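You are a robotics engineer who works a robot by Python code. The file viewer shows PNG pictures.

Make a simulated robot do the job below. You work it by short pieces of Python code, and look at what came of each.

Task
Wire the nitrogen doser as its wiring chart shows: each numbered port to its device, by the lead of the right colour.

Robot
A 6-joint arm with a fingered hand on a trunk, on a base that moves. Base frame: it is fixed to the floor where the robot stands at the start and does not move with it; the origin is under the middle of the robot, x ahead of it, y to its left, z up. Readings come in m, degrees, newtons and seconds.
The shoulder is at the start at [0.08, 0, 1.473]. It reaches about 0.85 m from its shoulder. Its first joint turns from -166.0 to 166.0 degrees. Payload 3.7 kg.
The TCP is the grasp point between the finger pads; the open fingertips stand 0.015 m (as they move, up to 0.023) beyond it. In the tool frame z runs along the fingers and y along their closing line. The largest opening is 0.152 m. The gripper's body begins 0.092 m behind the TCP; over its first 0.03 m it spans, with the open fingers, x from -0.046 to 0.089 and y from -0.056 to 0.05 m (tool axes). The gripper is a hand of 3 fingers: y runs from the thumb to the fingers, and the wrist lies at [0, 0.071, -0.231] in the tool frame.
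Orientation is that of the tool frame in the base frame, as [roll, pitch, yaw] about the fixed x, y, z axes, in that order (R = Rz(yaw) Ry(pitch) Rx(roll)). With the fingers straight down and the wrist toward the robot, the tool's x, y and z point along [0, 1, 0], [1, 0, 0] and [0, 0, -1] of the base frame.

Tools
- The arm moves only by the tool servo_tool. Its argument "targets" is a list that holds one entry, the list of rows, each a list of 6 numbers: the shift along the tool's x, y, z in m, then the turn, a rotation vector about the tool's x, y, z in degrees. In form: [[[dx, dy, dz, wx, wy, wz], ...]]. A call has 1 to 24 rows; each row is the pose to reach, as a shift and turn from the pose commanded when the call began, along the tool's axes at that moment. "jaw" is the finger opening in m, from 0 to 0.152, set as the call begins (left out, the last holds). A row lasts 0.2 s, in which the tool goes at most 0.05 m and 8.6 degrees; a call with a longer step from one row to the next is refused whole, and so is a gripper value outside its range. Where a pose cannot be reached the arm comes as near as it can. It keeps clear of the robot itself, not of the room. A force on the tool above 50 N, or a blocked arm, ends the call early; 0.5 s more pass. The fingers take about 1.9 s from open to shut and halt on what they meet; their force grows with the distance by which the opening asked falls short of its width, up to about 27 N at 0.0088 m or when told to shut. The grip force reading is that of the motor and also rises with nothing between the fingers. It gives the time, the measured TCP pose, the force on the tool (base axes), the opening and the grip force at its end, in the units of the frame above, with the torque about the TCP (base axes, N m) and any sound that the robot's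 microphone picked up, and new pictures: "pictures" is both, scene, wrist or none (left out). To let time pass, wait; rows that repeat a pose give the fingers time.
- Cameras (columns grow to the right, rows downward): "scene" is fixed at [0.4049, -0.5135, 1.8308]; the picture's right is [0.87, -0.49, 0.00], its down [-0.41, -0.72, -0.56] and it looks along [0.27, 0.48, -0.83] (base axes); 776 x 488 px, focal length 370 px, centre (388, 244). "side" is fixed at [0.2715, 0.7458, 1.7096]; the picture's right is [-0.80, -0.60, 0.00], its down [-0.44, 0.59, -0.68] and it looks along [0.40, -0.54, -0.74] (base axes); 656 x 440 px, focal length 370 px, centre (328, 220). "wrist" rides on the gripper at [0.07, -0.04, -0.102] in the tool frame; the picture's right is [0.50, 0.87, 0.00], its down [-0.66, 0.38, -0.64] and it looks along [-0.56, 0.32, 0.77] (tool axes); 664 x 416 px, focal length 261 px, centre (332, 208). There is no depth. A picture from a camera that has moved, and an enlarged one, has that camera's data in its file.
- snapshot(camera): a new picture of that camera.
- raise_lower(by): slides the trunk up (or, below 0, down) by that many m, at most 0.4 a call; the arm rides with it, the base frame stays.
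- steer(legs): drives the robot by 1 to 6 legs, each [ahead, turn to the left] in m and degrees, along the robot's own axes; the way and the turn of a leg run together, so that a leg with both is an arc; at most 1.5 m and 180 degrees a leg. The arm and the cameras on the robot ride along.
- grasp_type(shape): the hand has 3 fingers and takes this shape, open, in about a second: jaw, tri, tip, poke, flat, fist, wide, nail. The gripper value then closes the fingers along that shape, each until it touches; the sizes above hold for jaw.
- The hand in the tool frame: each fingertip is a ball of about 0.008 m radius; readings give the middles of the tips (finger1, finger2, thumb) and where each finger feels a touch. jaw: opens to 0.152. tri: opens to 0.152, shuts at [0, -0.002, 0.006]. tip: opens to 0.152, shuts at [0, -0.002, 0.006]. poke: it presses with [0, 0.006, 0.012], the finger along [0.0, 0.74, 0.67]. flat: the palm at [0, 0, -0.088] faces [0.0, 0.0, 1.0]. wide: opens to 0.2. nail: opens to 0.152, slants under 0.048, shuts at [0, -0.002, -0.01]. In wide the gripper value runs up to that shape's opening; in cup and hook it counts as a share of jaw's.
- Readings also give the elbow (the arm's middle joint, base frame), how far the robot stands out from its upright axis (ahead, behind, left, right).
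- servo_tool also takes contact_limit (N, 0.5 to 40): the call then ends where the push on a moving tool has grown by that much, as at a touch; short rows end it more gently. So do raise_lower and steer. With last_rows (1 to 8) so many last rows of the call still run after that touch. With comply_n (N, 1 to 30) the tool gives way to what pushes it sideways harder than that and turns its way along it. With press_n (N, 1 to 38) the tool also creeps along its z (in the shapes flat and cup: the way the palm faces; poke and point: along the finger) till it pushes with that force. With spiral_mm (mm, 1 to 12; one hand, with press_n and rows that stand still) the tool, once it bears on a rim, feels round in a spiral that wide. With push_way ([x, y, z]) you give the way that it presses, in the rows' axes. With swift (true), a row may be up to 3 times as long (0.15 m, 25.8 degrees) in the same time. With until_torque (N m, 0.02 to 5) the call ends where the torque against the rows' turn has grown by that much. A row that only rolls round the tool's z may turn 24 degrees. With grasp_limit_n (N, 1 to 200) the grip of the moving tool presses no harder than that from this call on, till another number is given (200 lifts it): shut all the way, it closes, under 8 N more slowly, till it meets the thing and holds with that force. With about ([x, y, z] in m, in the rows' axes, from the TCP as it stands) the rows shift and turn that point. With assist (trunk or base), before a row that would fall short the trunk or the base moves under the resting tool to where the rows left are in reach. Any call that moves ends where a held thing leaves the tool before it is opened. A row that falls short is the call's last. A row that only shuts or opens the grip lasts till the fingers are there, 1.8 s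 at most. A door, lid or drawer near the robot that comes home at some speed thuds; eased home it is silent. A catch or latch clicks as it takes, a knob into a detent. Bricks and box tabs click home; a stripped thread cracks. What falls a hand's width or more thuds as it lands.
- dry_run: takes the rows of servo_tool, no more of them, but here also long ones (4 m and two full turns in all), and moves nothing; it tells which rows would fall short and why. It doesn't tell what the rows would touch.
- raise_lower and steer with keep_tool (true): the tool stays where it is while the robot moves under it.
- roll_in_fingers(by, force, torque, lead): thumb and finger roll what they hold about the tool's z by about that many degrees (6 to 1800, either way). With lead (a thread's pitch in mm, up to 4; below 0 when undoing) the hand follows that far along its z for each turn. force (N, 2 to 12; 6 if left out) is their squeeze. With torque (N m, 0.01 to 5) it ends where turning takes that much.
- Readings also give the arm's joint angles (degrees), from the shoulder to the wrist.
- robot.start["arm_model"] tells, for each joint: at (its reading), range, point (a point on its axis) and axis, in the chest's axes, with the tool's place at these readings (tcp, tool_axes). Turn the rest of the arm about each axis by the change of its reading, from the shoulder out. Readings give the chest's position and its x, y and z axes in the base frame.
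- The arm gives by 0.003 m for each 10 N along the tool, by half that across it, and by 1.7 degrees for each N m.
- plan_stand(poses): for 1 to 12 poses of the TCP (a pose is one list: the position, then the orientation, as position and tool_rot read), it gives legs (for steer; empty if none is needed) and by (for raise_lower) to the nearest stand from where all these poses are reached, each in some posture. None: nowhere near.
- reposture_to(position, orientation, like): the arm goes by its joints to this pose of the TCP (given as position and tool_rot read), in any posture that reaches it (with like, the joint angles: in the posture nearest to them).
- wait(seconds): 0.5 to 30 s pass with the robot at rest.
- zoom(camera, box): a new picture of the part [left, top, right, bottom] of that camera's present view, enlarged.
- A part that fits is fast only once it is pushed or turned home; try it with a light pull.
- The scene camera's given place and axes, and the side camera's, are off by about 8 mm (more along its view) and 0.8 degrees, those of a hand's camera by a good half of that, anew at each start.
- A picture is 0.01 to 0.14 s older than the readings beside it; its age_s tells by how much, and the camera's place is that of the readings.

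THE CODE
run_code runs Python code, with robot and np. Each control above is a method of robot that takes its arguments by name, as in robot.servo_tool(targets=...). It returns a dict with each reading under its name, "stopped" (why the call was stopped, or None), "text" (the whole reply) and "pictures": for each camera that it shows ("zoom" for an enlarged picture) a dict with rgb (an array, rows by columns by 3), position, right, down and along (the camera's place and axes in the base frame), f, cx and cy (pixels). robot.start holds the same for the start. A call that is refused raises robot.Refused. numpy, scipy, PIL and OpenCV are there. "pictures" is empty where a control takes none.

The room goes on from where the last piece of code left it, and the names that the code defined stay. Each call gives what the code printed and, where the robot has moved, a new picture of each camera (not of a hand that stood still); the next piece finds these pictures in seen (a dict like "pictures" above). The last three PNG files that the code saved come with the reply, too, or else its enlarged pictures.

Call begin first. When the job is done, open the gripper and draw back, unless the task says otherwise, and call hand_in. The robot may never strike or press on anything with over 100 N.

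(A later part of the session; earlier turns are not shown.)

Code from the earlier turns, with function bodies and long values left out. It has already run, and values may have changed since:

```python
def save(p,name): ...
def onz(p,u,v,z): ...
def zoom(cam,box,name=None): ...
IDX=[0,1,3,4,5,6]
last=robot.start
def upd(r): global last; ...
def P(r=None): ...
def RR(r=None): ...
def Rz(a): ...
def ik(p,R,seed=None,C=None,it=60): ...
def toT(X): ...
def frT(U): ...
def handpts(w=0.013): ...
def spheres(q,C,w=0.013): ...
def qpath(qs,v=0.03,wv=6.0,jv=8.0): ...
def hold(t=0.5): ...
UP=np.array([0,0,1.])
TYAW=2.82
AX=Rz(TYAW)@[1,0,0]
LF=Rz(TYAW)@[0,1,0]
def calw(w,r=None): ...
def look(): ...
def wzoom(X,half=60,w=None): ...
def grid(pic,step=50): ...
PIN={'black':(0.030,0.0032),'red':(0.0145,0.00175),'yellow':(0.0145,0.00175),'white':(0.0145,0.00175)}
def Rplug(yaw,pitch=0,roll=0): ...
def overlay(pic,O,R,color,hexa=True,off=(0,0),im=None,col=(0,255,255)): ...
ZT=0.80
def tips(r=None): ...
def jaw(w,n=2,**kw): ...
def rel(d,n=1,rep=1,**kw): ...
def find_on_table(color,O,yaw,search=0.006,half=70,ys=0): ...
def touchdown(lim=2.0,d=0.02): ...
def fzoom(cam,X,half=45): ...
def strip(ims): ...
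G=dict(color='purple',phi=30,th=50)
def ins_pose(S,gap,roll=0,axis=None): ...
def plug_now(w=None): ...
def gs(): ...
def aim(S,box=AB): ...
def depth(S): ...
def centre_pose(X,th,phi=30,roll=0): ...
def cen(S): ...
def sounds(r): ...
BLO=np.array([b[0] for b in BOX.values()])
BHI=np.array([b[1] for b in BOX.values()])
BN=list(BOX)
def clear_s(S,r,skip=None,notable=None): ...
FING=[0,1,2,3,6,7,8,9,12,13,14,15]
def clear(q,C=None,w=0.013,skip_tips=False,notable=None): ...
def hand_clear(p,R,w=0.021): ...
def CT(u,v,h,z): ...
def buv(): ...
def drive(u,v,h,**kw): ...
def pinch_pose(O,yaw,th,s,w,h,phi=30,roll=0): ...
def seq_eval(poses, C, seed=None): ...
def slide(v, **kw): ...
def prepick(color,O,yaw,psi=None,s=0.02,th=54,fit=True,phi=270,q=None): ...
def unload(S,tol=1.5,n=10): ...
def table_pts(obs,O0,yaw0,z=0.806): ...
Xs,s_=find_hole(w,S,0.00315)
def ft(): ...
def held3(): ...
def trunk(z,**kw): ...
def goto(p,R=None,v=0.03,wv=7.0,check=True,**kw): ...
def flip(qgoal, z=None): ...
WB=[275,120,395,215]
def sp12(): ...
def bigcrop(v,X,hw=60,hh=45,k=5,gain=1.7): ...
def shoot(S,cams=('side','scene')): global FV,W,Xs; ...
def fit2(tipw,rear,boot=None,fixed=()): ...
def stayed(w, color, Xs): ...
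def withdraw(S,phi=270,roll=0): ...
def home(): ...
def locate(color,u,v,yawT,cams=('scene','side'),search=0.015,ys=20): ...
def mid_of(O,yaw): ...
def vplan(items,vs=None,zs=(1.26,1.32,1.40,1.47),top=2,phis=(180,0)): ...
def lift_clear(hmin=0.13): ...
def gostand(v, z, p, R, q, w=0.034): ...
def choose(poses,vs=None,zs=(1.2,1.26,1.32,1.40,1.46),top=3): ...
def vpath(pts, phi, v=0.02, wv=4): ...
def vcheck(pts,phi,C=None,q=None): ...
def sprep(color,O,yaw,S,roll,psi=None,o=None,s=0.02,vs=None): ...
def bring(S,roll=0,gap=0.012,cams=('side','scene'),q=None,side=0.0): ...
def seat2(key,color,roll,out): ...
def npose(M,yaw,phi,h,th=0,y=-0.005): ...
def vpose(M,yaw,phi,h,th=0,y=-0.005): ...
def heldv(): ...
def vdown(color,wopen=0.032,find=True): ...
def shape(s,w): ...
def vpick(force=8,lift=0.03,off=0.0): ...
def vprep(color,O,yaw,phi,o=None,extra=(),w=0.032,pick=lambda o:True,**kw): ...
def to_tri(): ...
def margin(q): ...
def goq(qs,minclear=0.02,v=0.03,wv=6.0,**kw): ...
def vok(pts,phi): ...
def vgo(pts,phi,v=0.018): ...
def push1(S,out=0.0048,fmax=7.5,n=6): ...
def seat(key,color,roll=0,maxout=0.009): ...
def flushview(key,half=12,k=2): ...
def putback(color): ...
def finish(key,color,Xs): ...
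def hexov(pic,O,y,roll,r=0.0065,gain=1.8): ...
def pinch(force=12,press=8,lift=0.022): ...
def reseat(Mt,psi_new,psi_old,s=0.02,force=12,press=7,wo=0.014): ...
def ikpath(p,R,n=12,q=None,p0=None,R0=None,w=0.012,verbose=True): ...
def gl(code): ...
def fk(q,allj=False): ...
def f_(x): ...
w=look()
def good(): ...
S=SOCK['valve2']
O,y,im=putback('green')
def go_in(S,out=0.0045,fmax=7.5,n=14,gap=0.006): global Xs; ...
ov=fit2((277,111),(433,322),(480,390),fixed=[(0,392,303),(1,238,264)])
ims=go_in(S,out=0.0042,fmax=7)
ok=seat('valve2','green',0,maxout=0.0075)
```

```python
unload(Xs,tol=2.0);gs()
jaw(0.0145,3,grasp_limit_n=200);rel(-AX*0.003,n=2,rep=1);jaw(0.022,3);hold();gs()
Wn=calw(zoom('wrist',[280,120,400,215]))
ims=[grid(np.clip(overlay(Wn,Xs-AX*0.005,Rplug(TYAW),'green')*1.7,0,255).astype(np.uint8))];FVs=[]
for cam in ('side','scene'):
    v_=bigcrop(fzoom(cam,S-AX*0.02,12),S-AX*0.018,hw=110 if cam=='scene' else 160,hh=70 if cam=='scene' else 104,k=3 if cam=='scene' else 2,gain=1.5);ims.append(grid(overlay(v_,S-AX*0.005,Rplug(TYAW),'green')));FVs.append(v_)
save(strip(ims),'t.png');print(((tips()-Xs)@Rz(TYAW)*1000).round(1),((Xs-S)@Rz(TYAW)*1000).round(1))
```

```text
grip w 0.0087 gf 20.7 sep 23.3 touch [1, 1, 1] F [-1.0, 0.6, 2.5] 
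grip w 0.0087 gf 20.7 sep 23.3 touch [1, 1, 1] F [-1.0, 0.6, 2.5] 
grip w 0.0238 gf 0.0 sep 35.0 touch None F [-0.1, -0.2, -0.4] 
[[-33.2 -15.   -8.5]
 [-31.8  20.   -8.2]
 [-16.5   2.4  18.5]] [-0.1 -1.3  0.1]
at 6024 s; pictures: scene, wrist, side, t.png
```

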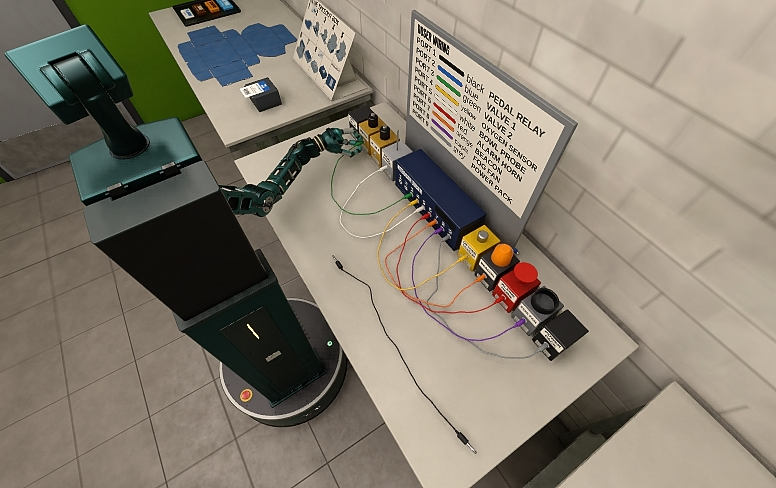

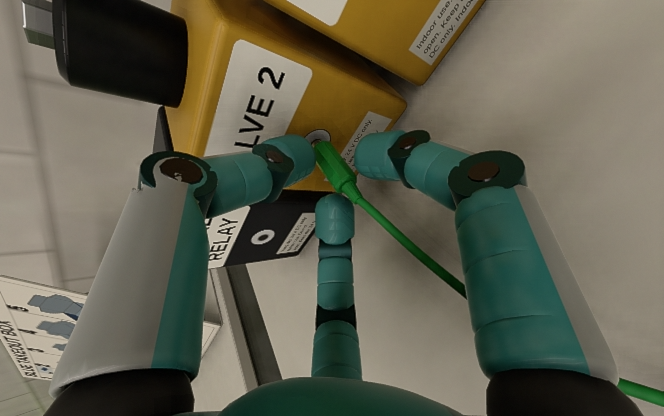

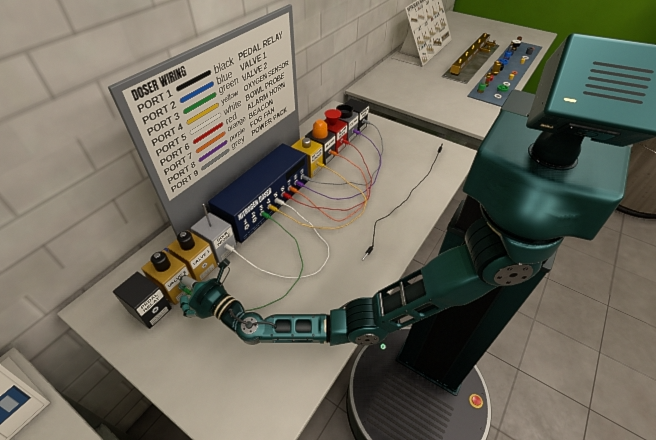

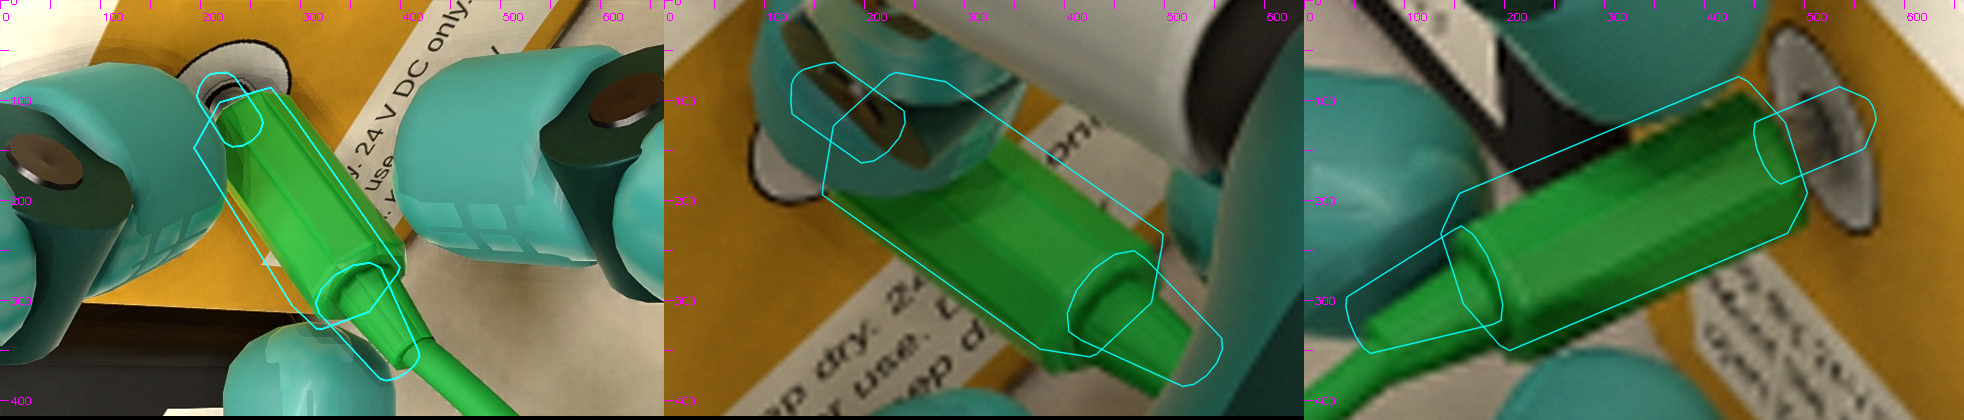

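```python
def seatpush2(S,n=9,fmax=18,step=0.0018,upbias=0.3):
    for i in range(n):
        F=np.array(last['contact_force'])@Rz(TYAW)
        corr=LF*np.clip(F[1]*0.00025,-0.0007,0.0007)*(abs(F[1])>0.9)+UP*np.clip((F[2]-upbias)*0.0003,-0.0008,0.0008)*(abs(F[2]-upbias)>0.7)
        r=rel(AX*step+corr,n=2,rep=2,contact_limit=8);F=np.array(r['contact_force'])@Rz(TYAW);sn=sounds(r)
        print(cen(S).round(1),'F',F.round(1),'w',r['gripper_width'],r['gripper_force'],[int(x is not None) for x in r['touch']] if r.get('touch') else None,sn,(r['stopped'] or '')[:40])
        if sn: return True
        if F[0]<-fmax: break
    return False
p,R=centre_pose(Xs-AX*(0.0045+0.020)+UP*0.001-LF*0.0005,60,270,0)
r=goto(p,R,v=0.003,wv=1.5,contact_limit=3);hold();gs()
jaw(0.017,3,grasp_limit_n=200);jaw(0.0,6,grasp_limit_n=8);gs();jaw(0.0,3,grasp_limit_n=20);gs();print(((tips()-Xs)@Rz(TYAW)*1000).round(1).tolist())
ok=seatpush2(Xs);print(ok)
Wn=calw(zoom('wrist',[280,120,400,215]));save(np.clip(overlay(Wn,Xs,Rplug(TYAW),'green')*1.7,0,255).astype(np.uint8),'t.png')
```

```text
grip w 0.0238 gf 0.1 sep 35.0 touch None F [0.0, -0.1, -0.5] 
grip w 0.0196 gf 8.0 sep 23.5 touch [1, 1, 1] F [-0.3, 1.0, -0.2] 
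grip w 0.0197 gf 19.9 sep 22.7 touch [1, 1, 1] F [1.4, 0.7, 0.2] 
[[-28.4, -12.5, -2.8], [-28.5, 10.2, -4.2], [-21.7, -1.0, 11.0]]
[-25.9  -1.1   1.8] F [-1.8 -0.3  0.1] w 0.0198 20.1 [1, 1, 1] [] 
[-25.7  -0.7   1. ] F [-4.8  0.7 -1. ] w 0.0197 20.0 [1, 1, 1] [] 
[-25.2  -0.4   0.9] F [-8.2 -0.6  0.4] w 0.0204 19.6 [1, 1, 1] [] 
[-23.4  -0.3   2.1] F [-10.9  -0.7   0.5] w 0.0199 20.2 [1, 1, 1] [] 
[-21.9  -0.7   2.1] F [-9.  -0.8  0.7] w 0.0198 20.1 [1, 1, 1] ['heard: snap'] 
True
at 6036 s; pictures: scene, wrist, side, t.png
```

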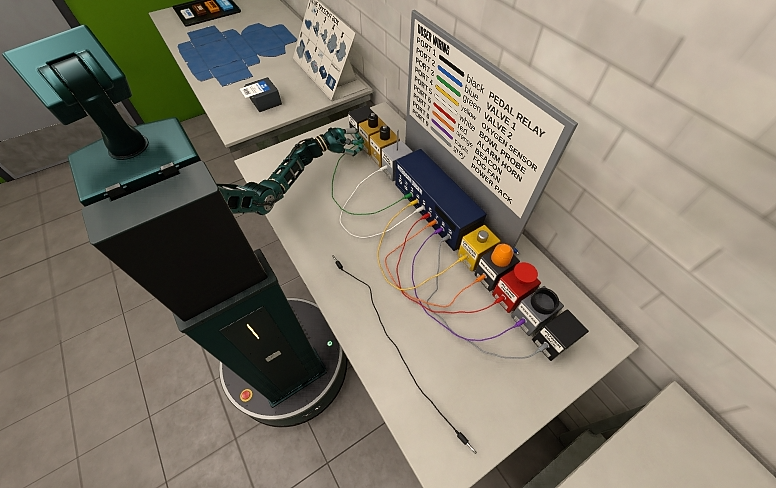

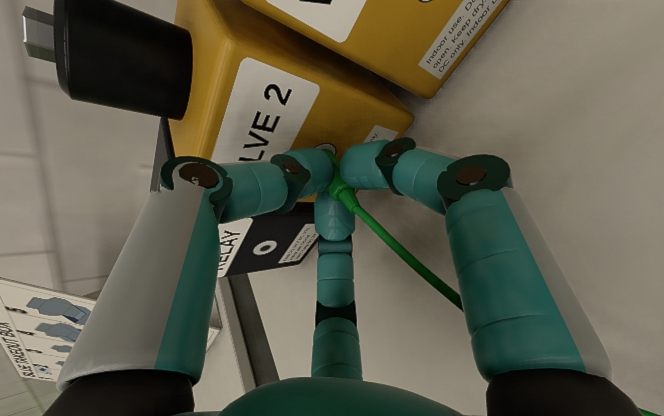

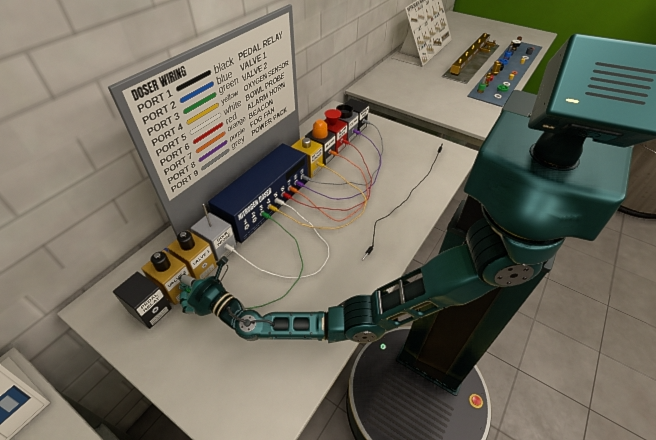

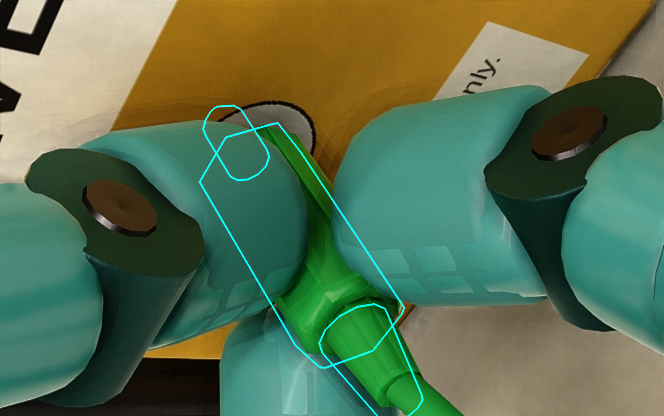

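```python
seatpush=seatpush2
im=finish('valve2','green',Xs)
withdraw(Xs,270,0); rel(UP*0.06-AX*0.05,n=4); home(); save(flushview('valve2'),'t2.png')
print([(n,np.round(a,3).tolist(),np.round(b,3).tolist()) for n,a,b in zip(BN,BLO,BHI)])
```

```text
press [-20.   -0.4   1.5] [-11.1   0.5   0. ] []
pull [-21.3   0.1   3. ] [1.9 2.4 0.5]
grip w 0.0264 gf 0.1 sep 27.6 touch None F [1.8, 0.8, -0.3] 
grip w 0.0308 gf 0.1 sep 39.9 touch None F [0.2, 1.0, -0.2] 
F [0.2, 0.1, -0.5] None
[('table', [-0.468, -0.725, -0.04], [0.247, 0.643, 0.0]), ('doser', [0.0, -0.182, 0.0], [0.115, 0.182, 0.132]), ('devL', [0.0, 0.195, 0.0], [0.091, 0.53, 0.111]), ('devR', [0.0, -0.615, 0.0], [0.091, -0.195, 0.111]), ('chart', [0.12, -0.302, 0.0], [0.137, 0.302, 0.545]), ('wall', [0.262, -2.0, -1.0], [0.5, 2.0, 2.0]), ('tableR', [-0.47, -1.8, -0.04], [0.25, -0.83, 0.0]), ('tableL', [-0.47, 0.7, -0.04], [0.25, 1.8, 0.0]), ('valve2top', [0.024, 0.384, 0.1], [0.066, 0.426, 0.16]), ('valve1top', [0.024, 0.299, 0.1], [0.066, 0.341, 0.16]), ('probetop', [0.041, 0.231, 0.1], [0.049, 0.239, 0.185]), ('oxygentop', [0.031, -0.249, 0.1], [0.059, -0.221, 0.137]), ('beacontop', [0.019, -0.346, 0.1], [0.071, -0.294, 0.166]), ('horntop', [0.015, -0.435, 0.1], [0.075, -0.375, 0.157]), ('fantop', [0.009, -0.527, 0.1], [0.081, -0.455, 0.141])]
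at 6058 s; pictures: scene, wrist, side, t2.png
```

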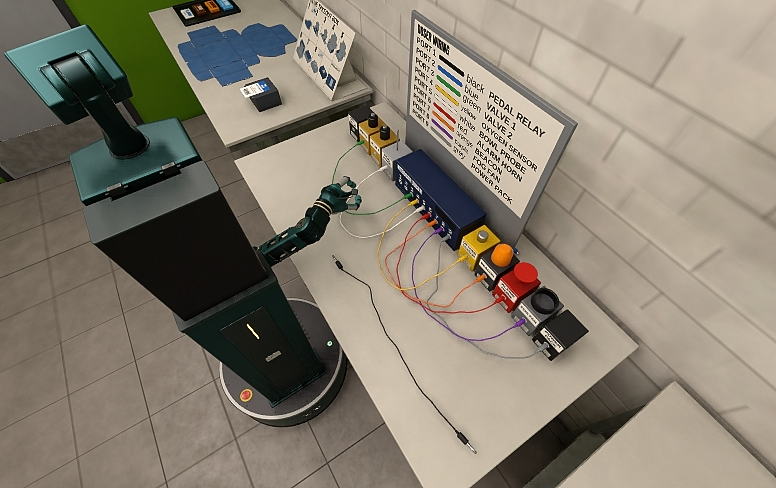

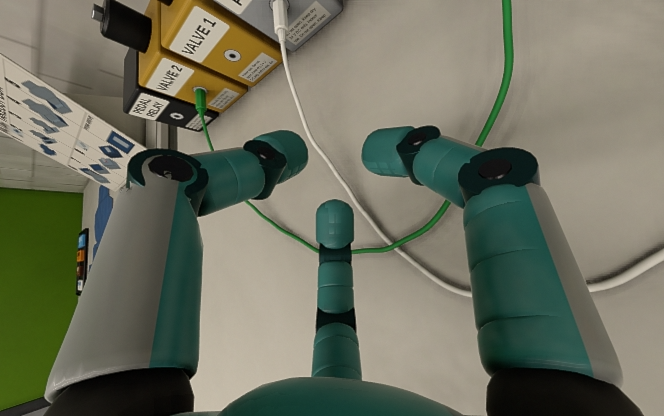

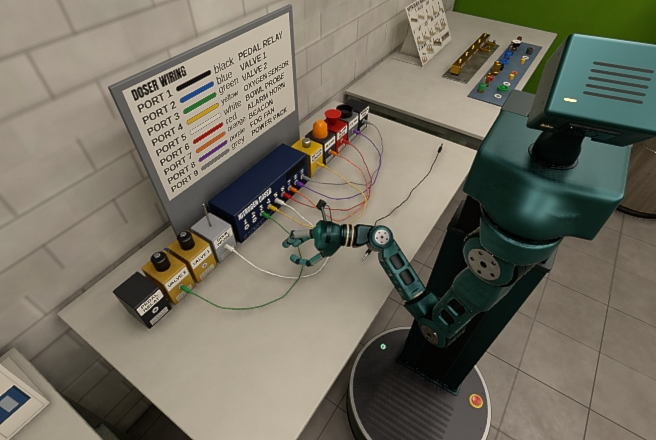

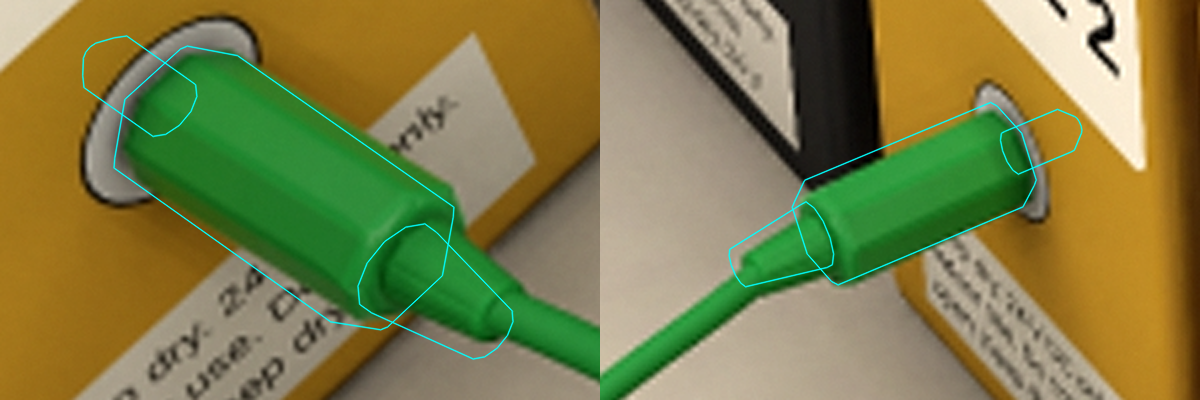

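```python
za=fzoom('side',frT([0.175,0.33,0.006]),25);zb=fzoom('scene',frT([0.175,-0.29,0.006]),25)
save(strip([overlay(za,frT([0.175,0.342,0.006]),Rplug(90+TYAW),'blue'),zb['rgb']]),'t.png')
M=frT([0.175,0.330,0.006]);res=[]
for phi in (30,150,270):
    for psi in (-100,-90,-80,-70,-60):
        for th in (30,40,50):
            p,R=pinch_pose(M,psi+TYAW,th,0,0.021,0.008,phi,0);hc=hand_clear(p,R,0.024)
            if hc[0]<0.005: continue
            best=None
            for vb in (0.35,0.45,0.55):
                for z in (1.08,1.14,1.2):
                    b=seq_eval([(p+UP*0.04,R),(p,R),(p+LF*0.12+UP*0.02,R)],CT(-0.565,vb,0,z))
                    if b and (best is None or b[0]>best[0][0]): best=(b,vb,z)
            if best: print(phi,psi,th,hc,'score %.0f margin %.0f arm %.3f'%best[0][:3],best[1:],best[0][4][1][IDX].round())
```

```text
30 -80 50 (0.0061, 'wall', 19) score 3 margin 20 arm 0.004 (0.55, 1.14) [  8.  61.  35. -13. -55. 120.]
at 6058 s; pictures: t.png
```

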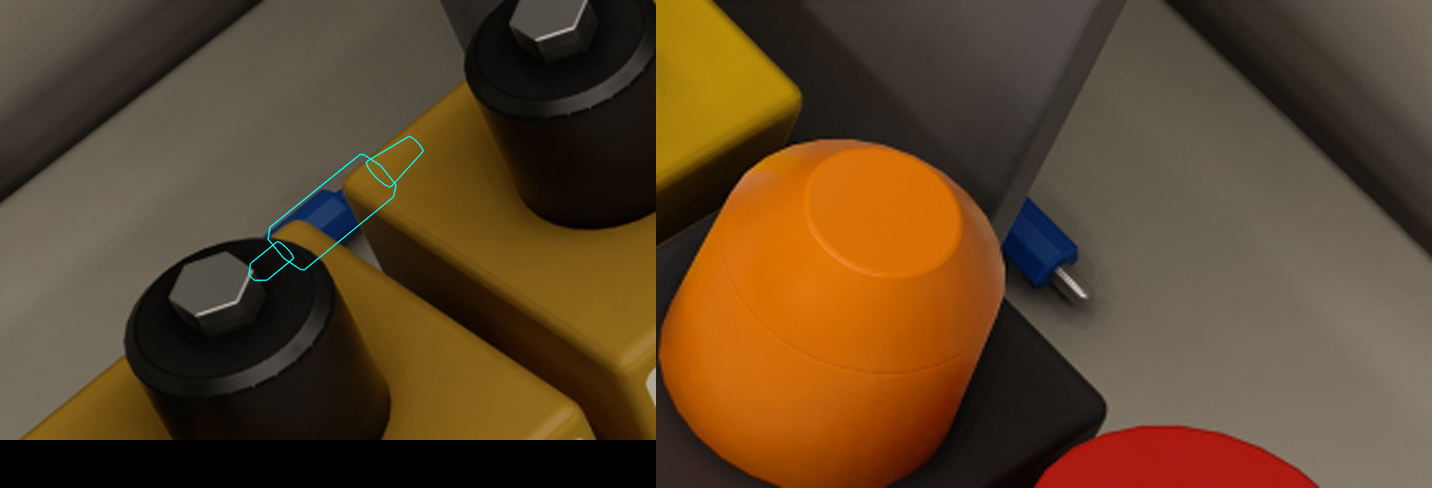

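```python
M=frT([0.175,0.338,0.006]);cands=[]
for phi in (30,150,270):
    for psi in (-110,-100,-90,-80,-70,-60):
        for th in (20,28,36,44,52):
            p,R=pinch_pose(M,psi+TYAW,th,0,0.021,0.008,phi,0);hc=hand_clear(p,R,0.022)
            if hc[0]>0.0: cands.append(('tri',phi,psi,th,p,R,hc))
for phi in (0,180):
    for psi in (-100,-90,-80):
        for th in (10,15,20,25,30):
            p,R=npose(M,psi+TYAW,phi,0.009,th);hc=hand_clear(p,R,0.03)
            if hc[0]>0.0: cands.append(('nail',phi,psi,th,p,R,hc))
print(len(cands))
for c in cands:
    p,R=c[4:6];best=None
    for ub,hb in ((-0.56,0),):
      for vb in (0.3,0.42,0.55):
        for z in (1.08,1.14,1.2,1.26):
            b=seq_eval([(p+UP*0.04,R),(p,R),(p+LF*0.10+UP*0.02,R)],CT(ub,vb,hb,z))
            if b and (best is None or b[0]>best[0][0]): best=(b,vb,z)
    print(c[:4],c[6],('score %.0f margin %.0f arm %.3f'%best[0][:3],best[1:],best[0][4][1][IDX].round().tolist()) if best else None)
```

```text
29
('tri', 30, -110, 20) (0.0035, 'wall', 19) None
('tri', 30, -80, 36) (0.001, 'wall', 19) ('score 8 margin 16 arm 0.013', (0.55, 1.14), [12.0, 66.0, 31.0, 2.0, -60.0, 117.0])
('tri', 30, -80, 44) (0.004, 'wall', 19) ('score 4 margin 23 arm 0.007', (0.55, 1.14), [9.0, 61.0, 38.0, -7.0, -60.0, 119.0])
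('tri', 30, -80, 52) (0.0067, 'wall', 19) ('score 8 margin 26 arm 0.013', (0.55, 1.14), [7.0, 58.0, 41.0, -16.0, -57.0, 121.0])
('tri', 30, -70, 28) (0.0026, 'wall', 19) ('score 16 margin 20 arm 0.026', (0.42, 1.2), [4.0, 59.0, 35.0, 10.0, -61.0, 116.0])
('tri', 30, -70, 36) (0.0061, 'devL', 11) ('score 8 margin 10 arm 0.013', (0.55, 1.2), [14.0, 62.0, 25.0, 11.0, -53.0, 101.0])
('tri', 30, -70, 44) (0.0017, 'devL', 11) ('score -2 margin 25 arm -0.003', (0.42, 1.2), [-2.0, 51.0, 45.0, -8.0, -58.0, 121.0])
('tri', 30, -60, 28) (0.004, 'devL', 11) ('score 12 margin 25 arm 0.020', (0.42, 1.2), [5.0, 57.0, 40.0, 16.0, -67.0, 104.0])
('tri', 150, -80, 52) (0.0004, 'table', 19) None
('tri', 150, -70, 28) (0.0038, 'wall', 21) None
('tri', 150, -70, 36) (0.0061, 'devL', 17) None
('tri', 150, -70, 44) (0.0017, 'devL', 17) None
('tri', 150, -60, 20) (0.0033, 'wall', 21) None
('tri', 150, -60, 28) (0.004, 'devL', 17) None
('tri', 270, -100, 20) (0.0057, 'devL', 19) None
('tri', 270, -100, 28) (0.0071, 'devL', 19) None
('tri', 270, -100, 36) (0.0041, 'wall', 21) None
('tri', 270, -100, 44) (0.0007, 'wall', 21) None
('tri', 270, -90, 20) (0.0059, 'devL', 19) None
('tri', 270, -90, 28) (0.0059, 'devL', 19) None
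('tri', 270, -90, 36) (0.0038, 'devL', 19) None
('tri', 270, -80, 20) (0.0036, 'chart', 19) None
('tri', 270, -80, 28) (0.0058, 'devL', 19) None
('tri', 270, -80, 36) (0.0025, 'devL', 19) None
('tri', 270, -70, 28) (0.0066, 'devL', 19) None
('tri', 270, -70, 36) (0.0022, 'devL', 19) ('score 0 margin 12 arm 0.000', (0.55, 1.08), [3.0, 67.0, 27.0, -73.0, -69.0, -100.0])
('nail', 0, -80, 10) (0.0015, 'chart', 2) ('score 6 margin 6 arm 0.011', (0.55, 1.08), [18.0, 76.0, 21.0, 13.0, -57.0, 145.0])
('nail', 0, -80, 15) (0.001, 'chart', 2) ('score 3 margin 3 arm 0.012', (0.55, 1.14), [16.0, 71.0, 18.0, 8.0, -48.0, 145.0])
('nail', 0, -80, 20) (0.0005, 'chart', 2) ('score 2 margin 14 arm 0.003', (0.55, 1.14), [15.0, 65.0, 31.0, 2.0, -52.0, 147.0])
at 6058 s; pictures: none, as the robot has not moved
```

```python
M=frT([0.175,0.340,0.006]);out=[]
for psi in (-76,-72,-68,-64,-60):
    for th in (24,28,32,36,40):
        p,R=pinch_pose(M,psi+TYAW,th,0,0.021,0.008,30,0);hc=hand_clear(p,R,0.024)
        if hc[0]<0.003: continue
        for vb in (0.36,0.42,0.48):
            for z in (1.16,1.2,1.23):
                b=seq_eval([(p+UP*0.04,R),(p,R),(p+LF*0.12+UP*0.01,R)],CT(-0.562,vb,0,z))
                if b: out.append((round(min(hc[0]*2500,b[0]),1),psi,th,hc,round(b[1]),b[2],vb,z,b[4][1][IDX].round().tolist()))
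out.sort(key=lambda t:-t[0])
for o in out[:8]: print(o)
trunk(1.40);slide(0.42);drive(-0.665,0.42,0);print(last['joint angles'],toT(P()))
```

```text
(15.1, -64, 28, (0.0063, 'wall', 19), 21, 0.0252, 0.42, 1.2, [4.0, 58.0, 37.0, 14.0, -64.0, 108.0])
(np.float64(13.6), -64, 28, (0.0063, 'wall', 19), 14, 0.0263, 0.48, 1.2, [10.0, 62.0, 29.0, 18.0, -61.0, 101.0])
(12.3, -64, 28, (0.0063, 'wall', 19), 24, 0.0205, 0.48, 1.16, [10.0, 61.0, 39.0, 17.0, -70.0, 104.0])
(11.9, -68, 32, (0.0066, 'devL', 11), 19, 0.0198, 0.48, 1.2, [8.0, 59.0, 34.0, 11.0, -60.0, 107.0])
(11.4, -68, 32, (0.0066, 'devL', 11), 20, 0.019, 0.42, 1.2, [2.0, 57.0, 39.0, 7.0, -61.0, 115.0])
(10.6, -64, 28, (0.0063, 'wall', 19), 19, 0.0176, 0.36, 1.16, [-2.0, 58.0, 46.0, 10.0, -71.0, 117.0])
(10.6, -64, 28, (0.0063, 'wall', 19), 29, 0.0176, 0.42, 1.16, [4.0, 59.0, 45.0, 13.0, -72.0, 111.0])
(10.5, -72, 32, (0.0042, 'wall', 19), 13, 0.0208, 0.42, 1.2, [2.0, 58.0, 36.0, 4.0, -59.0, 120.0])
base [-0.67   0.415 91.28 ] 
base [-0.666  0.421  1.58 ]
[109.8, 0.2, 0.0, 119.8, 75.0, -52.9, 114.7] [-0.5585 -0.0455  0.2938]
at 6068 s; pictures: scene, wrist, side
```

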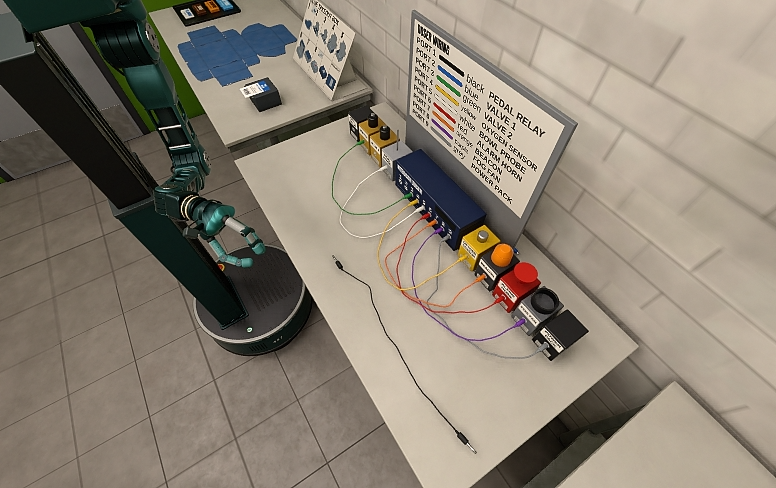

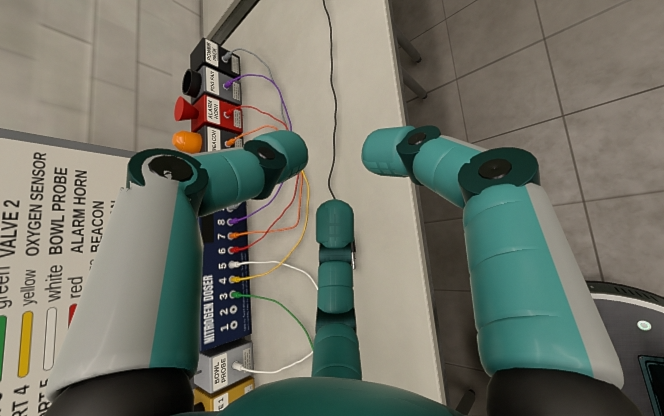

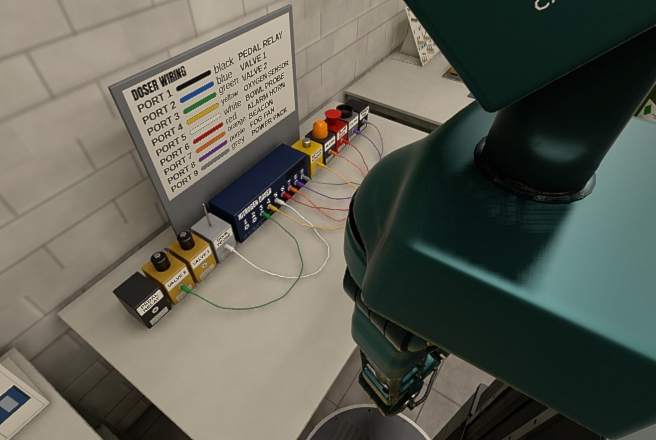

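```python
trunk(1.45)
p,R=pinch_pose(frT([0.165,0.41,0]),-64+TYAW,28,0,0.021,0.04,30,0)
qh,e=ik(p,R,np.array([4,58,0,37,14,-64,108.]),CT(-0.562,0.42,1.0,1.2));print(qh.round(),e)
print(min((clear(x,None,0.03) for x in qpath([qh])),key=lambda c:c[0]),clear(qh,CT(-0.562,0.42,1.0,1.45),0.03))
goq([qh],minclear=0.04,v=0.04,wv=8)
r=upd(robot.steer(legs=[[float(-0.564-buv()[0]),0]]));print(buv(),r['stopped'])
jaw(0.045,4,grasp_limit_n=200);print(toT(P()),clear(np.array(last['joint angles']),None,0.045))
w=look();ZB=wzoom(frT([0.175,0.335,0.006]),60,w);save(grid(np.clip(ZB['rgb']*1.6,0,255).astype(np.uint8)),'t.png')
```

```text
[ -2.  55.   0.  51.   9. -73. 118.] 2.3193972004933723e-06
(0.0043, 'chart', 19) (0.0163, 'wall', 19)
Traceback (most recent call last):
  File "code327", line 5, in <module>
    goq([qh],minclear=0.04,v=0.04,wv=8)
    ~~~^^^^^^^^^^^^^^^^^^^^^^^^^^^^^^^^
  File "code195", line 5, in goq
    if cl[0]<minclear: raise RuntimeError('clearance %s'%(cl,))
                       ^^^^^^^^^^^^^^^^^^^^^^^^^^^^^^^^^^^^^^^^
RuntimeError: clearance (0.0037, 'chart', 19)
at 6069 s; pictures: scene, wrist, side
```

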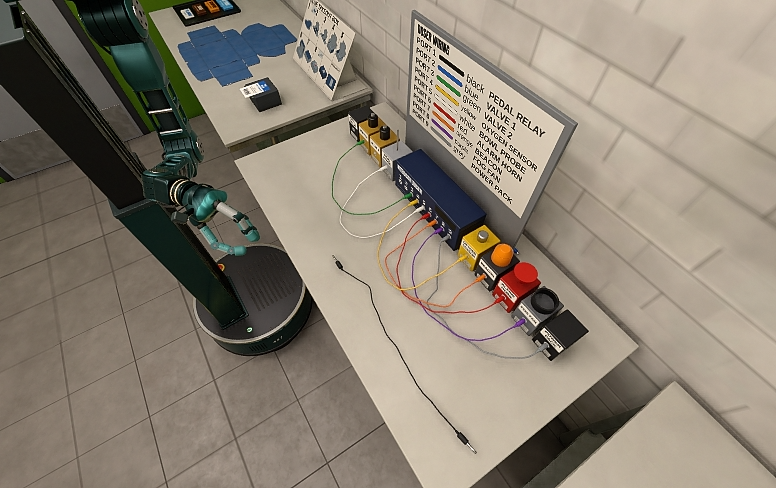

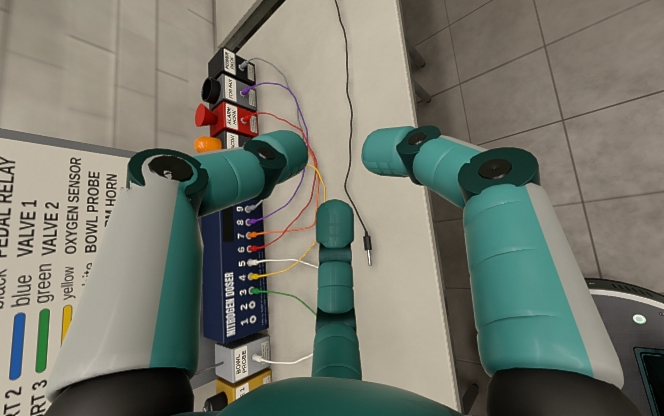

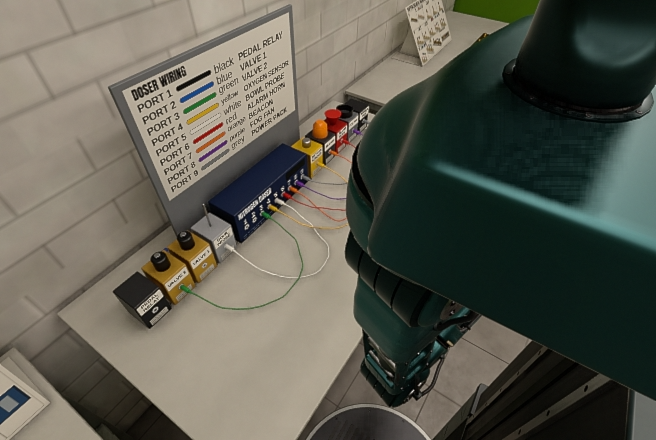

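```python
qv=np.array([-2,20,0,100,9,-85,118.])
print(min((clear(x,None,0.03) for x in qpath([qv])),key=lambda c:c[0]),clear(qv,CT(-0.562,0.42,1.0,1.45),0.03))
goq([qv],minclear=0.05,v=0.04,wv=8)
r=upd(robot.steer(legs=[[float(-0.564-buv()[0]),0]]));print(buv(),r['stopped'])
p,R=pinch_pose(frT([0.150,0.41,0]),-64+TYAW,28,0,0.021,0.27,30,0)
q1,wst=ikpath(p,R,w=0.045)
if wst[0]>0.02 and wst[2]<2e-4:
    goto(p,R,v=0.025,wv=4);jaw(0.045,4,grasp_limit_n=200);print(toT(P()),clear(np.array(last['joint angles']),None,0.045))
    w=look();ZB=wzoom(frT([0.175,0.335,0.006]),60,w);save(grid(np.clip(ZB['rgb']*1.6,0,255).astype(np.uint8)),'t.png')
```

```text
(0.1079, 'valve2top', 12) (0.0474, 'valve2top', 12)
[-0.5633  0.4222  1.38  ] None
[ -1.  51.   0.  55.   9. -73. 118.] clear 0.031 margin 30 err 0.0000
[0.1515 0.4044 0.2818] (0.0312, 'wall', 19)
at 6079 s; pictures: scene, wrist, side, t.png
```

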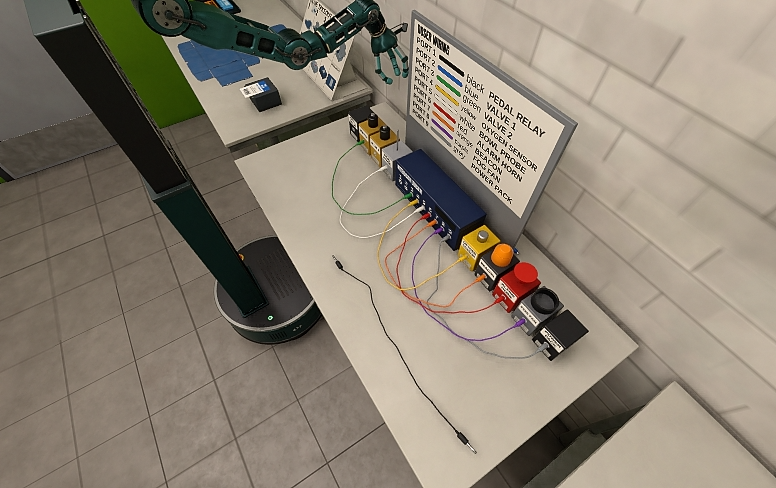

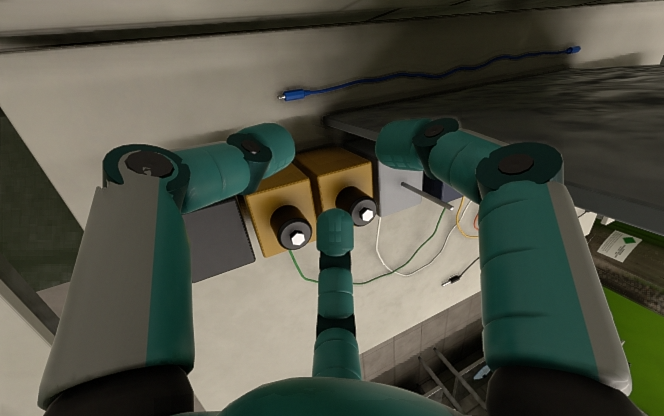

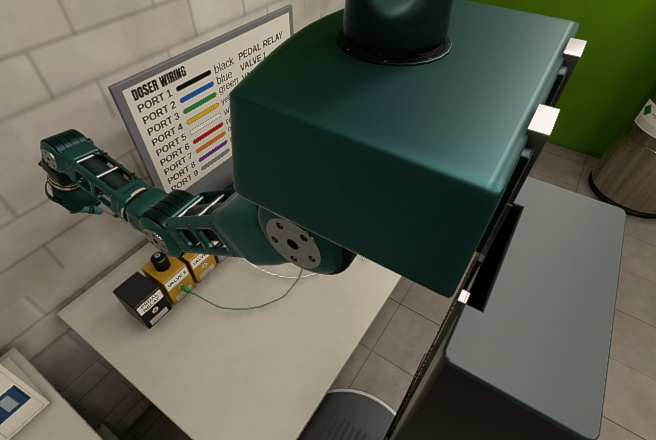

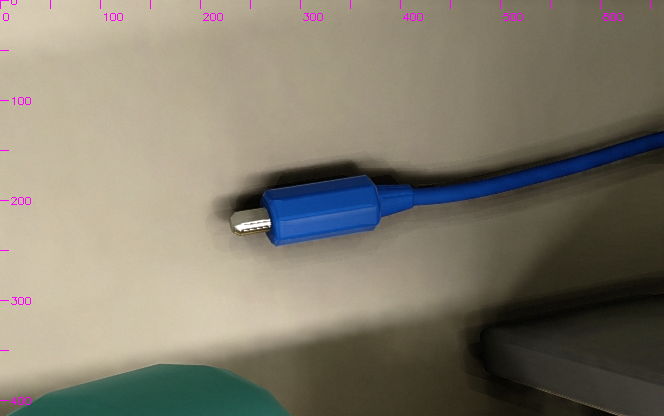

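```python
O,y=table_pts([(ZB,0.0095,230,224),(ZB,0,268,219),(ZB,-0.028,380,200),(ZB,-0.039,414,195)],frT([0.175,0.35,0.006]),92)
print('chart corner',toT(onz(ZB,482,330,ZT)).round(4),toT(onz(ZB,664,294,ZT)).round(4))
print('back edge',[toT(onz(w,u_,v_,ZT)).round(3).tolist() for u_,v_ in ((10,52),(250,30),(500,8))])
print('cable',[toT(onz(w,u_,v_,ZT+0.002)).round(3).tolist() for u_,v_ in ((350,83),(400,73),(430,76),(470,66),(510,54),(545,54),(578,49))])
G['color']='blue'
for s in (0.012,0.016):
  M=O-s*(Rz(y)@[1,0,0])
  for psi,th in ((-64,28),(-66,30),(-68,30),(-62,26),(-70,32)):
    p,R=pinch_pose(M,psi+TYAW,th,0,0.021,0.008,30,0);qq,e=ik(p,R,np.array([4,58,0,37,14,-64,108.]),CT(*buv(),1.2))
    hp,hr=handpts(0.026);X=hp@R.T+p
    print(s,psi,th,[clear_s(X[i:i+1],hr[i:i+1],notable=None)[:2] for i in (11,19,8,2)],qq.round().tolist(),round(e,4),clear_s(*[x[21:] for x in spheres(qq,CT(*buv(),1.2))]))
```

```text
table fit [0.1747 0.3516 0.006 ] 92.7 [ 0.4  0.   0.2 -0.2 -1.2  0.3  0.4 -0.1]
chart corner [0.1379 0.297  0.    ] [0.1379 0.2401 0.    ]
back edge [[0.251, 0.605, 0.0], [0.253, 0.377, 0.0], [0.257, -0.052, 0.0]]
cable [[0.178, 0.248, 0.002], [0.181, 0.157, 0.002], [0.169, 0.096, 0.002], [0.174, 0.005, 0.002], [0.184, -0.095, 0.002], [0.174, -0.201, 0.002], [0.173, -0.311, 0.002]]
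0.012 -64 28 [(0.0067, 'devL'), (0.0066, 'wall'), (0.0131, 'devL'), (0.0447, 'chart')] [6.0, 59.0, 0.0, 36.0, 14.0, -63.0, 108.0] 0.0 (0.0259, 'valve2top', 10)
0.012 -66 30 [(0.0062, 'devL'), (0.0071, 'wall'), (0.0132, 'devL'), (0.0425, 'chart')] [5.0, 58.0, 0.0, 37.0, 11.0, -62.0, 111.0] 0.0 (0.0226, 'valve2top', 10)
0.012 -68 30 [(0.0081, 'devL'), (0.0057, 'wall'), (0.0136, 'devL'), (0.0413, 'chart')] [5.0, 58.0, 0.0, 36.0, 9.0, -61.0, 113.0] 0.0 (0.0233, 'valve2top', 10)
0.012 -62 26 [(0.0078, 'devL'), (0.0059, 'wall'), (0.0132, 'devL'), (0.047, 'chart')] [7.0, 60.0, 0.0, 33.0, 18.0, -64.0, 105.0] 0.0 (0.0163, 'chart', 11)
0.012 -70 32 [(0.0084, 'devL'), (0.0059, 'wall'), (0.0139, 'devL'), (0.0393, 'chart')] [4.0, 58.0, 0.0, 36.0, 6.0, -60.0, 116.0] 0.0 (0.0203, 'valve2top', 11)
0.016 -64 28 [(0.0067, 'devL'), (0.0066, 'wall'), (0.0131, 'devL'), (0.0447, 'chart')] [6.0, 59.0, 0.0, 35.0, 14.0, -63.0, 107.0] 0.0 (0.023, 'chart', 11)
0.016 -66 30 [(0.0062, 'devL'), (0.0071, 'wall'), (0.0131, 'devL'), (0.0425, 'chart')] [5.0, 58.0, 0.0, 37.0, 11.0, -62.0, 110.0] 0.0 (0.0227, 'valve2top', 10)
0.016 -68 30 [(0.008, 'devL'), (0.0057, 'wall'), (0.0136, 'devL'), (0.0412, 'chart')] [5.0, 58.0, 0.0, 36.0, 10.0, -61.0, 113.0] 0.0 (0.0233, 'valve2top', 11)
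0.016 -62 26 [(0.0078, 'devL'), (0.006, 'wall'), (0.0132, 'devL'), (0.047, 'chart')] [7.0, 61.0, 0.0, 32.0, 18.0, -63.0, 104.0] 0.0 (0.0127, 'chart', 11)
0.016 -70 32 [(0.0083, 'devL'), (0.0059, 'wall'), (0.0139, 'devL'), (0.0392, 'chart')] [4.0, 58.0, 0.0, 36.0, 6.0, -60.0, 116.0] 0.0 (0.0203, 'valve2top', 11)
at 6079 s; pictures: none, as the robot has not moved
```

```python
psiB,thB=-68+TYAW,30
jaw(0.027,4,grasp_limit_n=200)
p,R=pinch_pose(frT([0.171,0.41,0]),psiB,thB,0,0.027,0.27,30,0);goto(p,R,v=0.008,wv=2,contact_limit=3);hold()
qq=np.array(last['joint angles']);print([clear(qq,CT(*buv(),z),0.027) for z in (1.45,1.38,1.32,1.28)])
trunk(1.30,contact_limit=4);ft()
if not last['stopped']:
    trunk(1.2,keep_tool=True,contact_limit=4);ft();print(toT(P()),last['joint angles'],clear(np.array(last['joint angles']),None,0.027))
M=O-0.013*(Rz(y)@[1,0,0])
p,R=pinch_pose(M+LF*0.03,psiB,thB,0,0.027,0.04,30,0);ikpath(p,R,w=0.027)
```

```text
[(0.0097, 'wall', 19), (0.0097, 'wall', 19), (0.0097, 'wall', 19), (0.0097, 'wall', 19)]
w 0.0271 gf 0.1 F [-0.3, -0.3, 0.7] touch None [[18.8, 10.3, 6.4], [-19.2, 10.1, 6.2], [-0.3, -22.4, 5.8]] h [135.3 119.  119.3]
w 0.0271 gf 0.1 F [-0.7, 0.7, -0.8] touch None [[18.8, 10.3, 6.4], [-19.2, 10.1, 6.2], [-0.3, -22.4, 5.8]] h [135.5 119.2 119.5]
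[0.1728 0.4053 0.1303] [-2.2, 61.8, 0.0, 53.2, 4.2, -80.8, 123.2] (0.0078, 'wall', 19)
[  2.  58.   0.  44.   7. -68. 117.] clear 0.005 margin 35 err 0.0000
at 6099 s; pictures: scene, wrist, side
```

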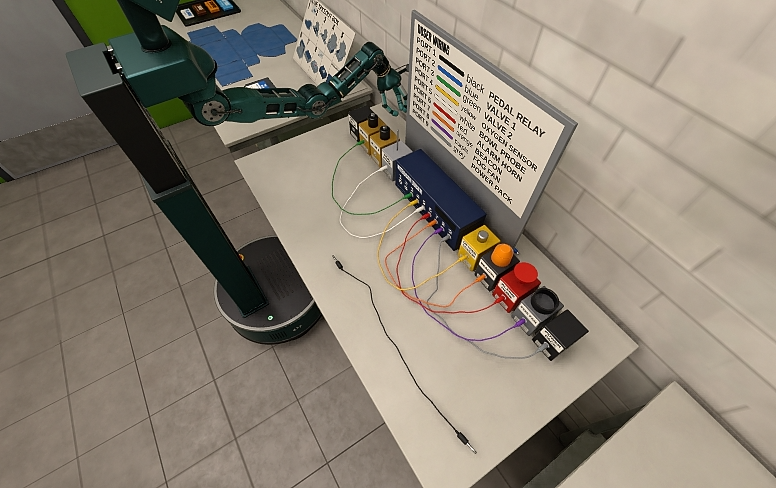

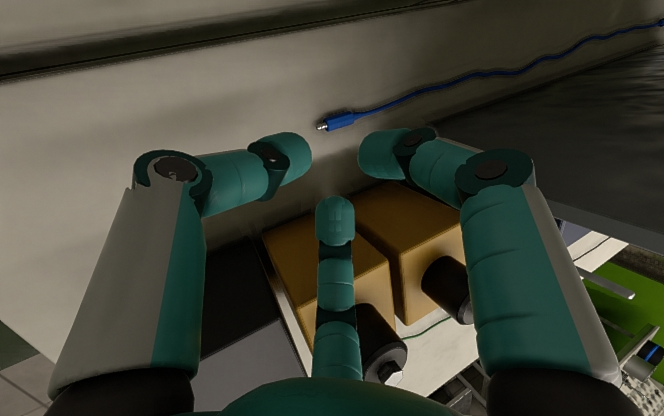

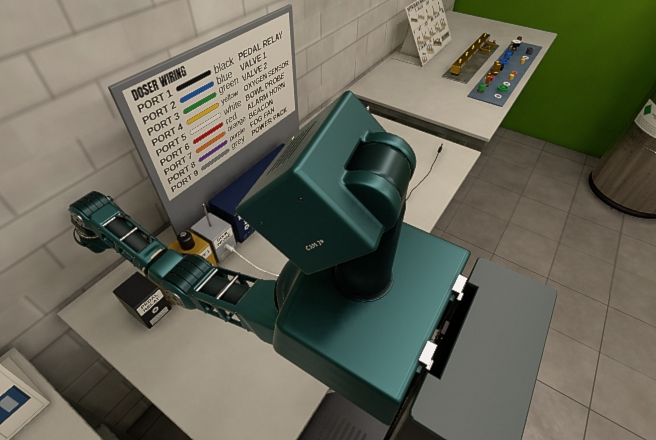

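```python
r=goto(*pinch_pose(M+LF*0.03-AX*0.002,psiB,thB,0,0.027,0.045,30,0),v=0.008,wv=2,contact_limit=3);ft()
if not r['stopped']:
    r=goto(*pinch_pose(M-AX*0.001,psiB,thB,0,0.027,0.024,30,0),v=0.005,wv=2,contact_limit=3);hold();ft()
    O2,y2,sc_,im=find_on_table('blue',O,y,search=0.004);print(toT(O2).round(4),y2,sc_);save(np.clip(im*1.6,0,255).astype(np.uint8),'t.png')
    print(clear(np.array(last['joint angles']),None,0.027,skip_tips=True,notable=FING))
```

```text
w 0.0271 gf 0.1 F [0.1, 0.1, 0.0] touch None [[18.8, 10.3, 6.4], [-19.2, 10.1, 6.2], [-0.3, -22.4, 5.8]] h [59.9 43.6 43.8]
w 0.0271 gf 0.1 F [-0.3, -0.5, -0.3] touch None [[18.8, 10.3, 6.4], [-19.2, 10.1, 6.2], [-0.3, -22.4, 5.8]] h [41.4 25.1 25.6]
[0.1746 0.3514 0.006 ] 92.86521751748953 0.36609612662868085
(0.0052, 'wall', 19)
at 6105 s; pictures: scene, wrist, side, t.png
```

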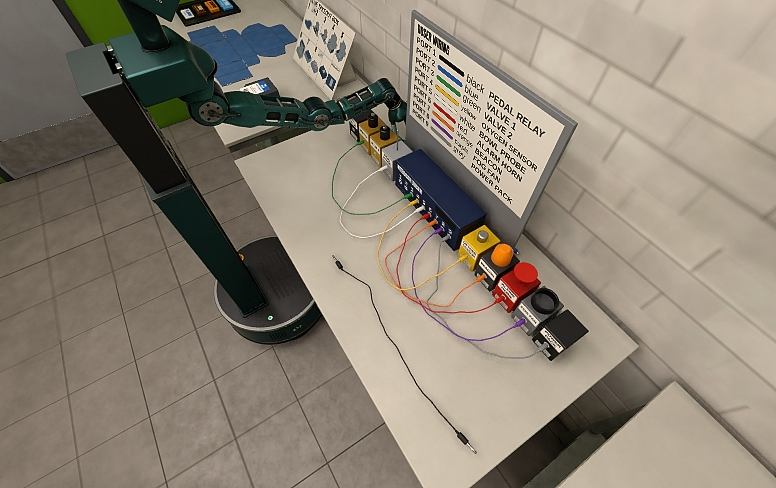

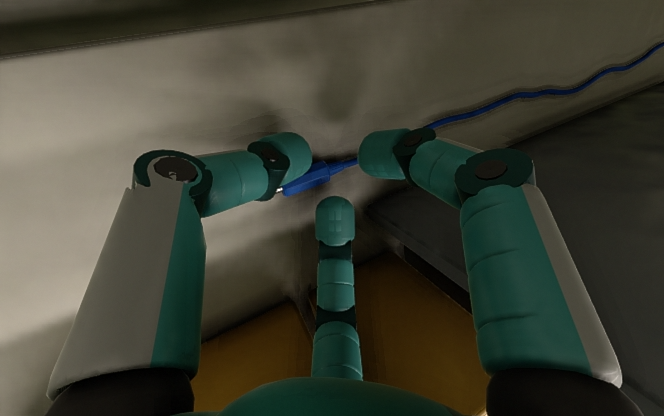

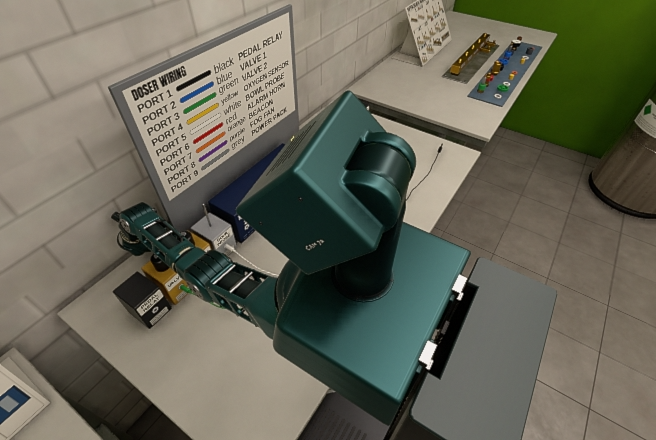

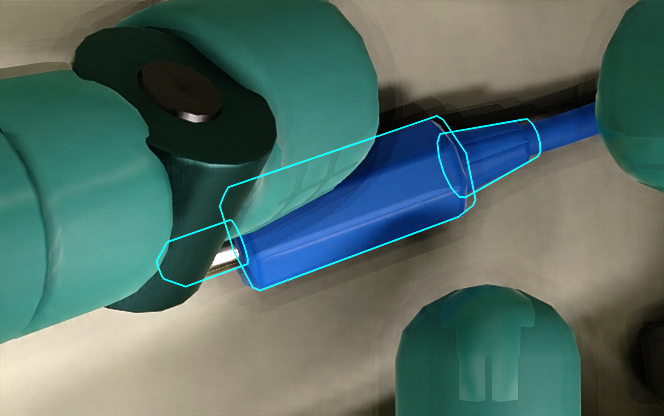

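```python
goto(*pinch_pose(M-AX*0.0005,psiB,thB,0,0.027,0.015,30,0),v=0.005,contact_limit=3);touchdown(2.5,0.012);ft()
rel([0,0,-0.0012],n=2,rep=2,jaw=0.021,grasp_limit_n=200)
rel([0,0,-0.001],n=2,rep=2,jaw=0.017,grasp_limit_n=200);ft()
dn=[float(x) for x in RR().T@(-UP)]
upd(robot.servo_tool(targets=[[[0]*6]*2],press_n=4,push_way=dn));ft()
upd(robot.servo_tool(targets=[[[0]*6]*6],jaw=0.0,grasp_limit_n=10,press_n=4,push_way=dn));ft()
rel([0,0,0.018],n=6);hold();ft()
W1=calw(zoom('wrist',[250,110,430,240]));save(np.clip(W1['rgb']*2,0,255).astype(np.uint8),'t.png')
```

```text
w 0.0271 gf 0.0 F [0.1, 0.6, 0.7] touch [0, 0, 1] [[18.8, 10.3, 6.4], [-19.2, 10.1, 6.2], [-0.5, -20.1, 5.7]] h [26.3  9.7 11.1]
w 0.0179 gf 0.0 F [-0.1, -0.5, 1.6] touch [0, 0, 1] [[13.6, 8.4, 6.1], [-15.3, 8.1, 5.8], [-0.3, -17.5, 5.4]] h [22.   9.4 10.1]
w 0.0172 gf 0.1 F [0.1, -0.6, 2.9] touch [0, 0, 1] [[13.6, 8.4, 6.1], [-15.3, 8.1, 5.8], [-0.3, -17.5, 5.4]] h [22.1  9.5 10.2]
w 0.0092 gf 4.8 F [-0.5, -0.6, 5.2] touch [1, 1, 1] [[7.3, 4.8, 4.9], [-12.0, 7.7, 7.2], [-0.4, -13.3, 5.9]] h [20.3 10.5 11.6]
w 0.0083 gf 4.5 F [0.9, -0.2, -0.2] touch [0, 1, 1] [[5.2, 3.2, 4.0], [-9.6, 5.6, 5.7], [-0.6, -10.9, 5.7]] h [33.7 26.3 26.3]
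at 6115 s; pictures: scene, wrist, side, t.png
```

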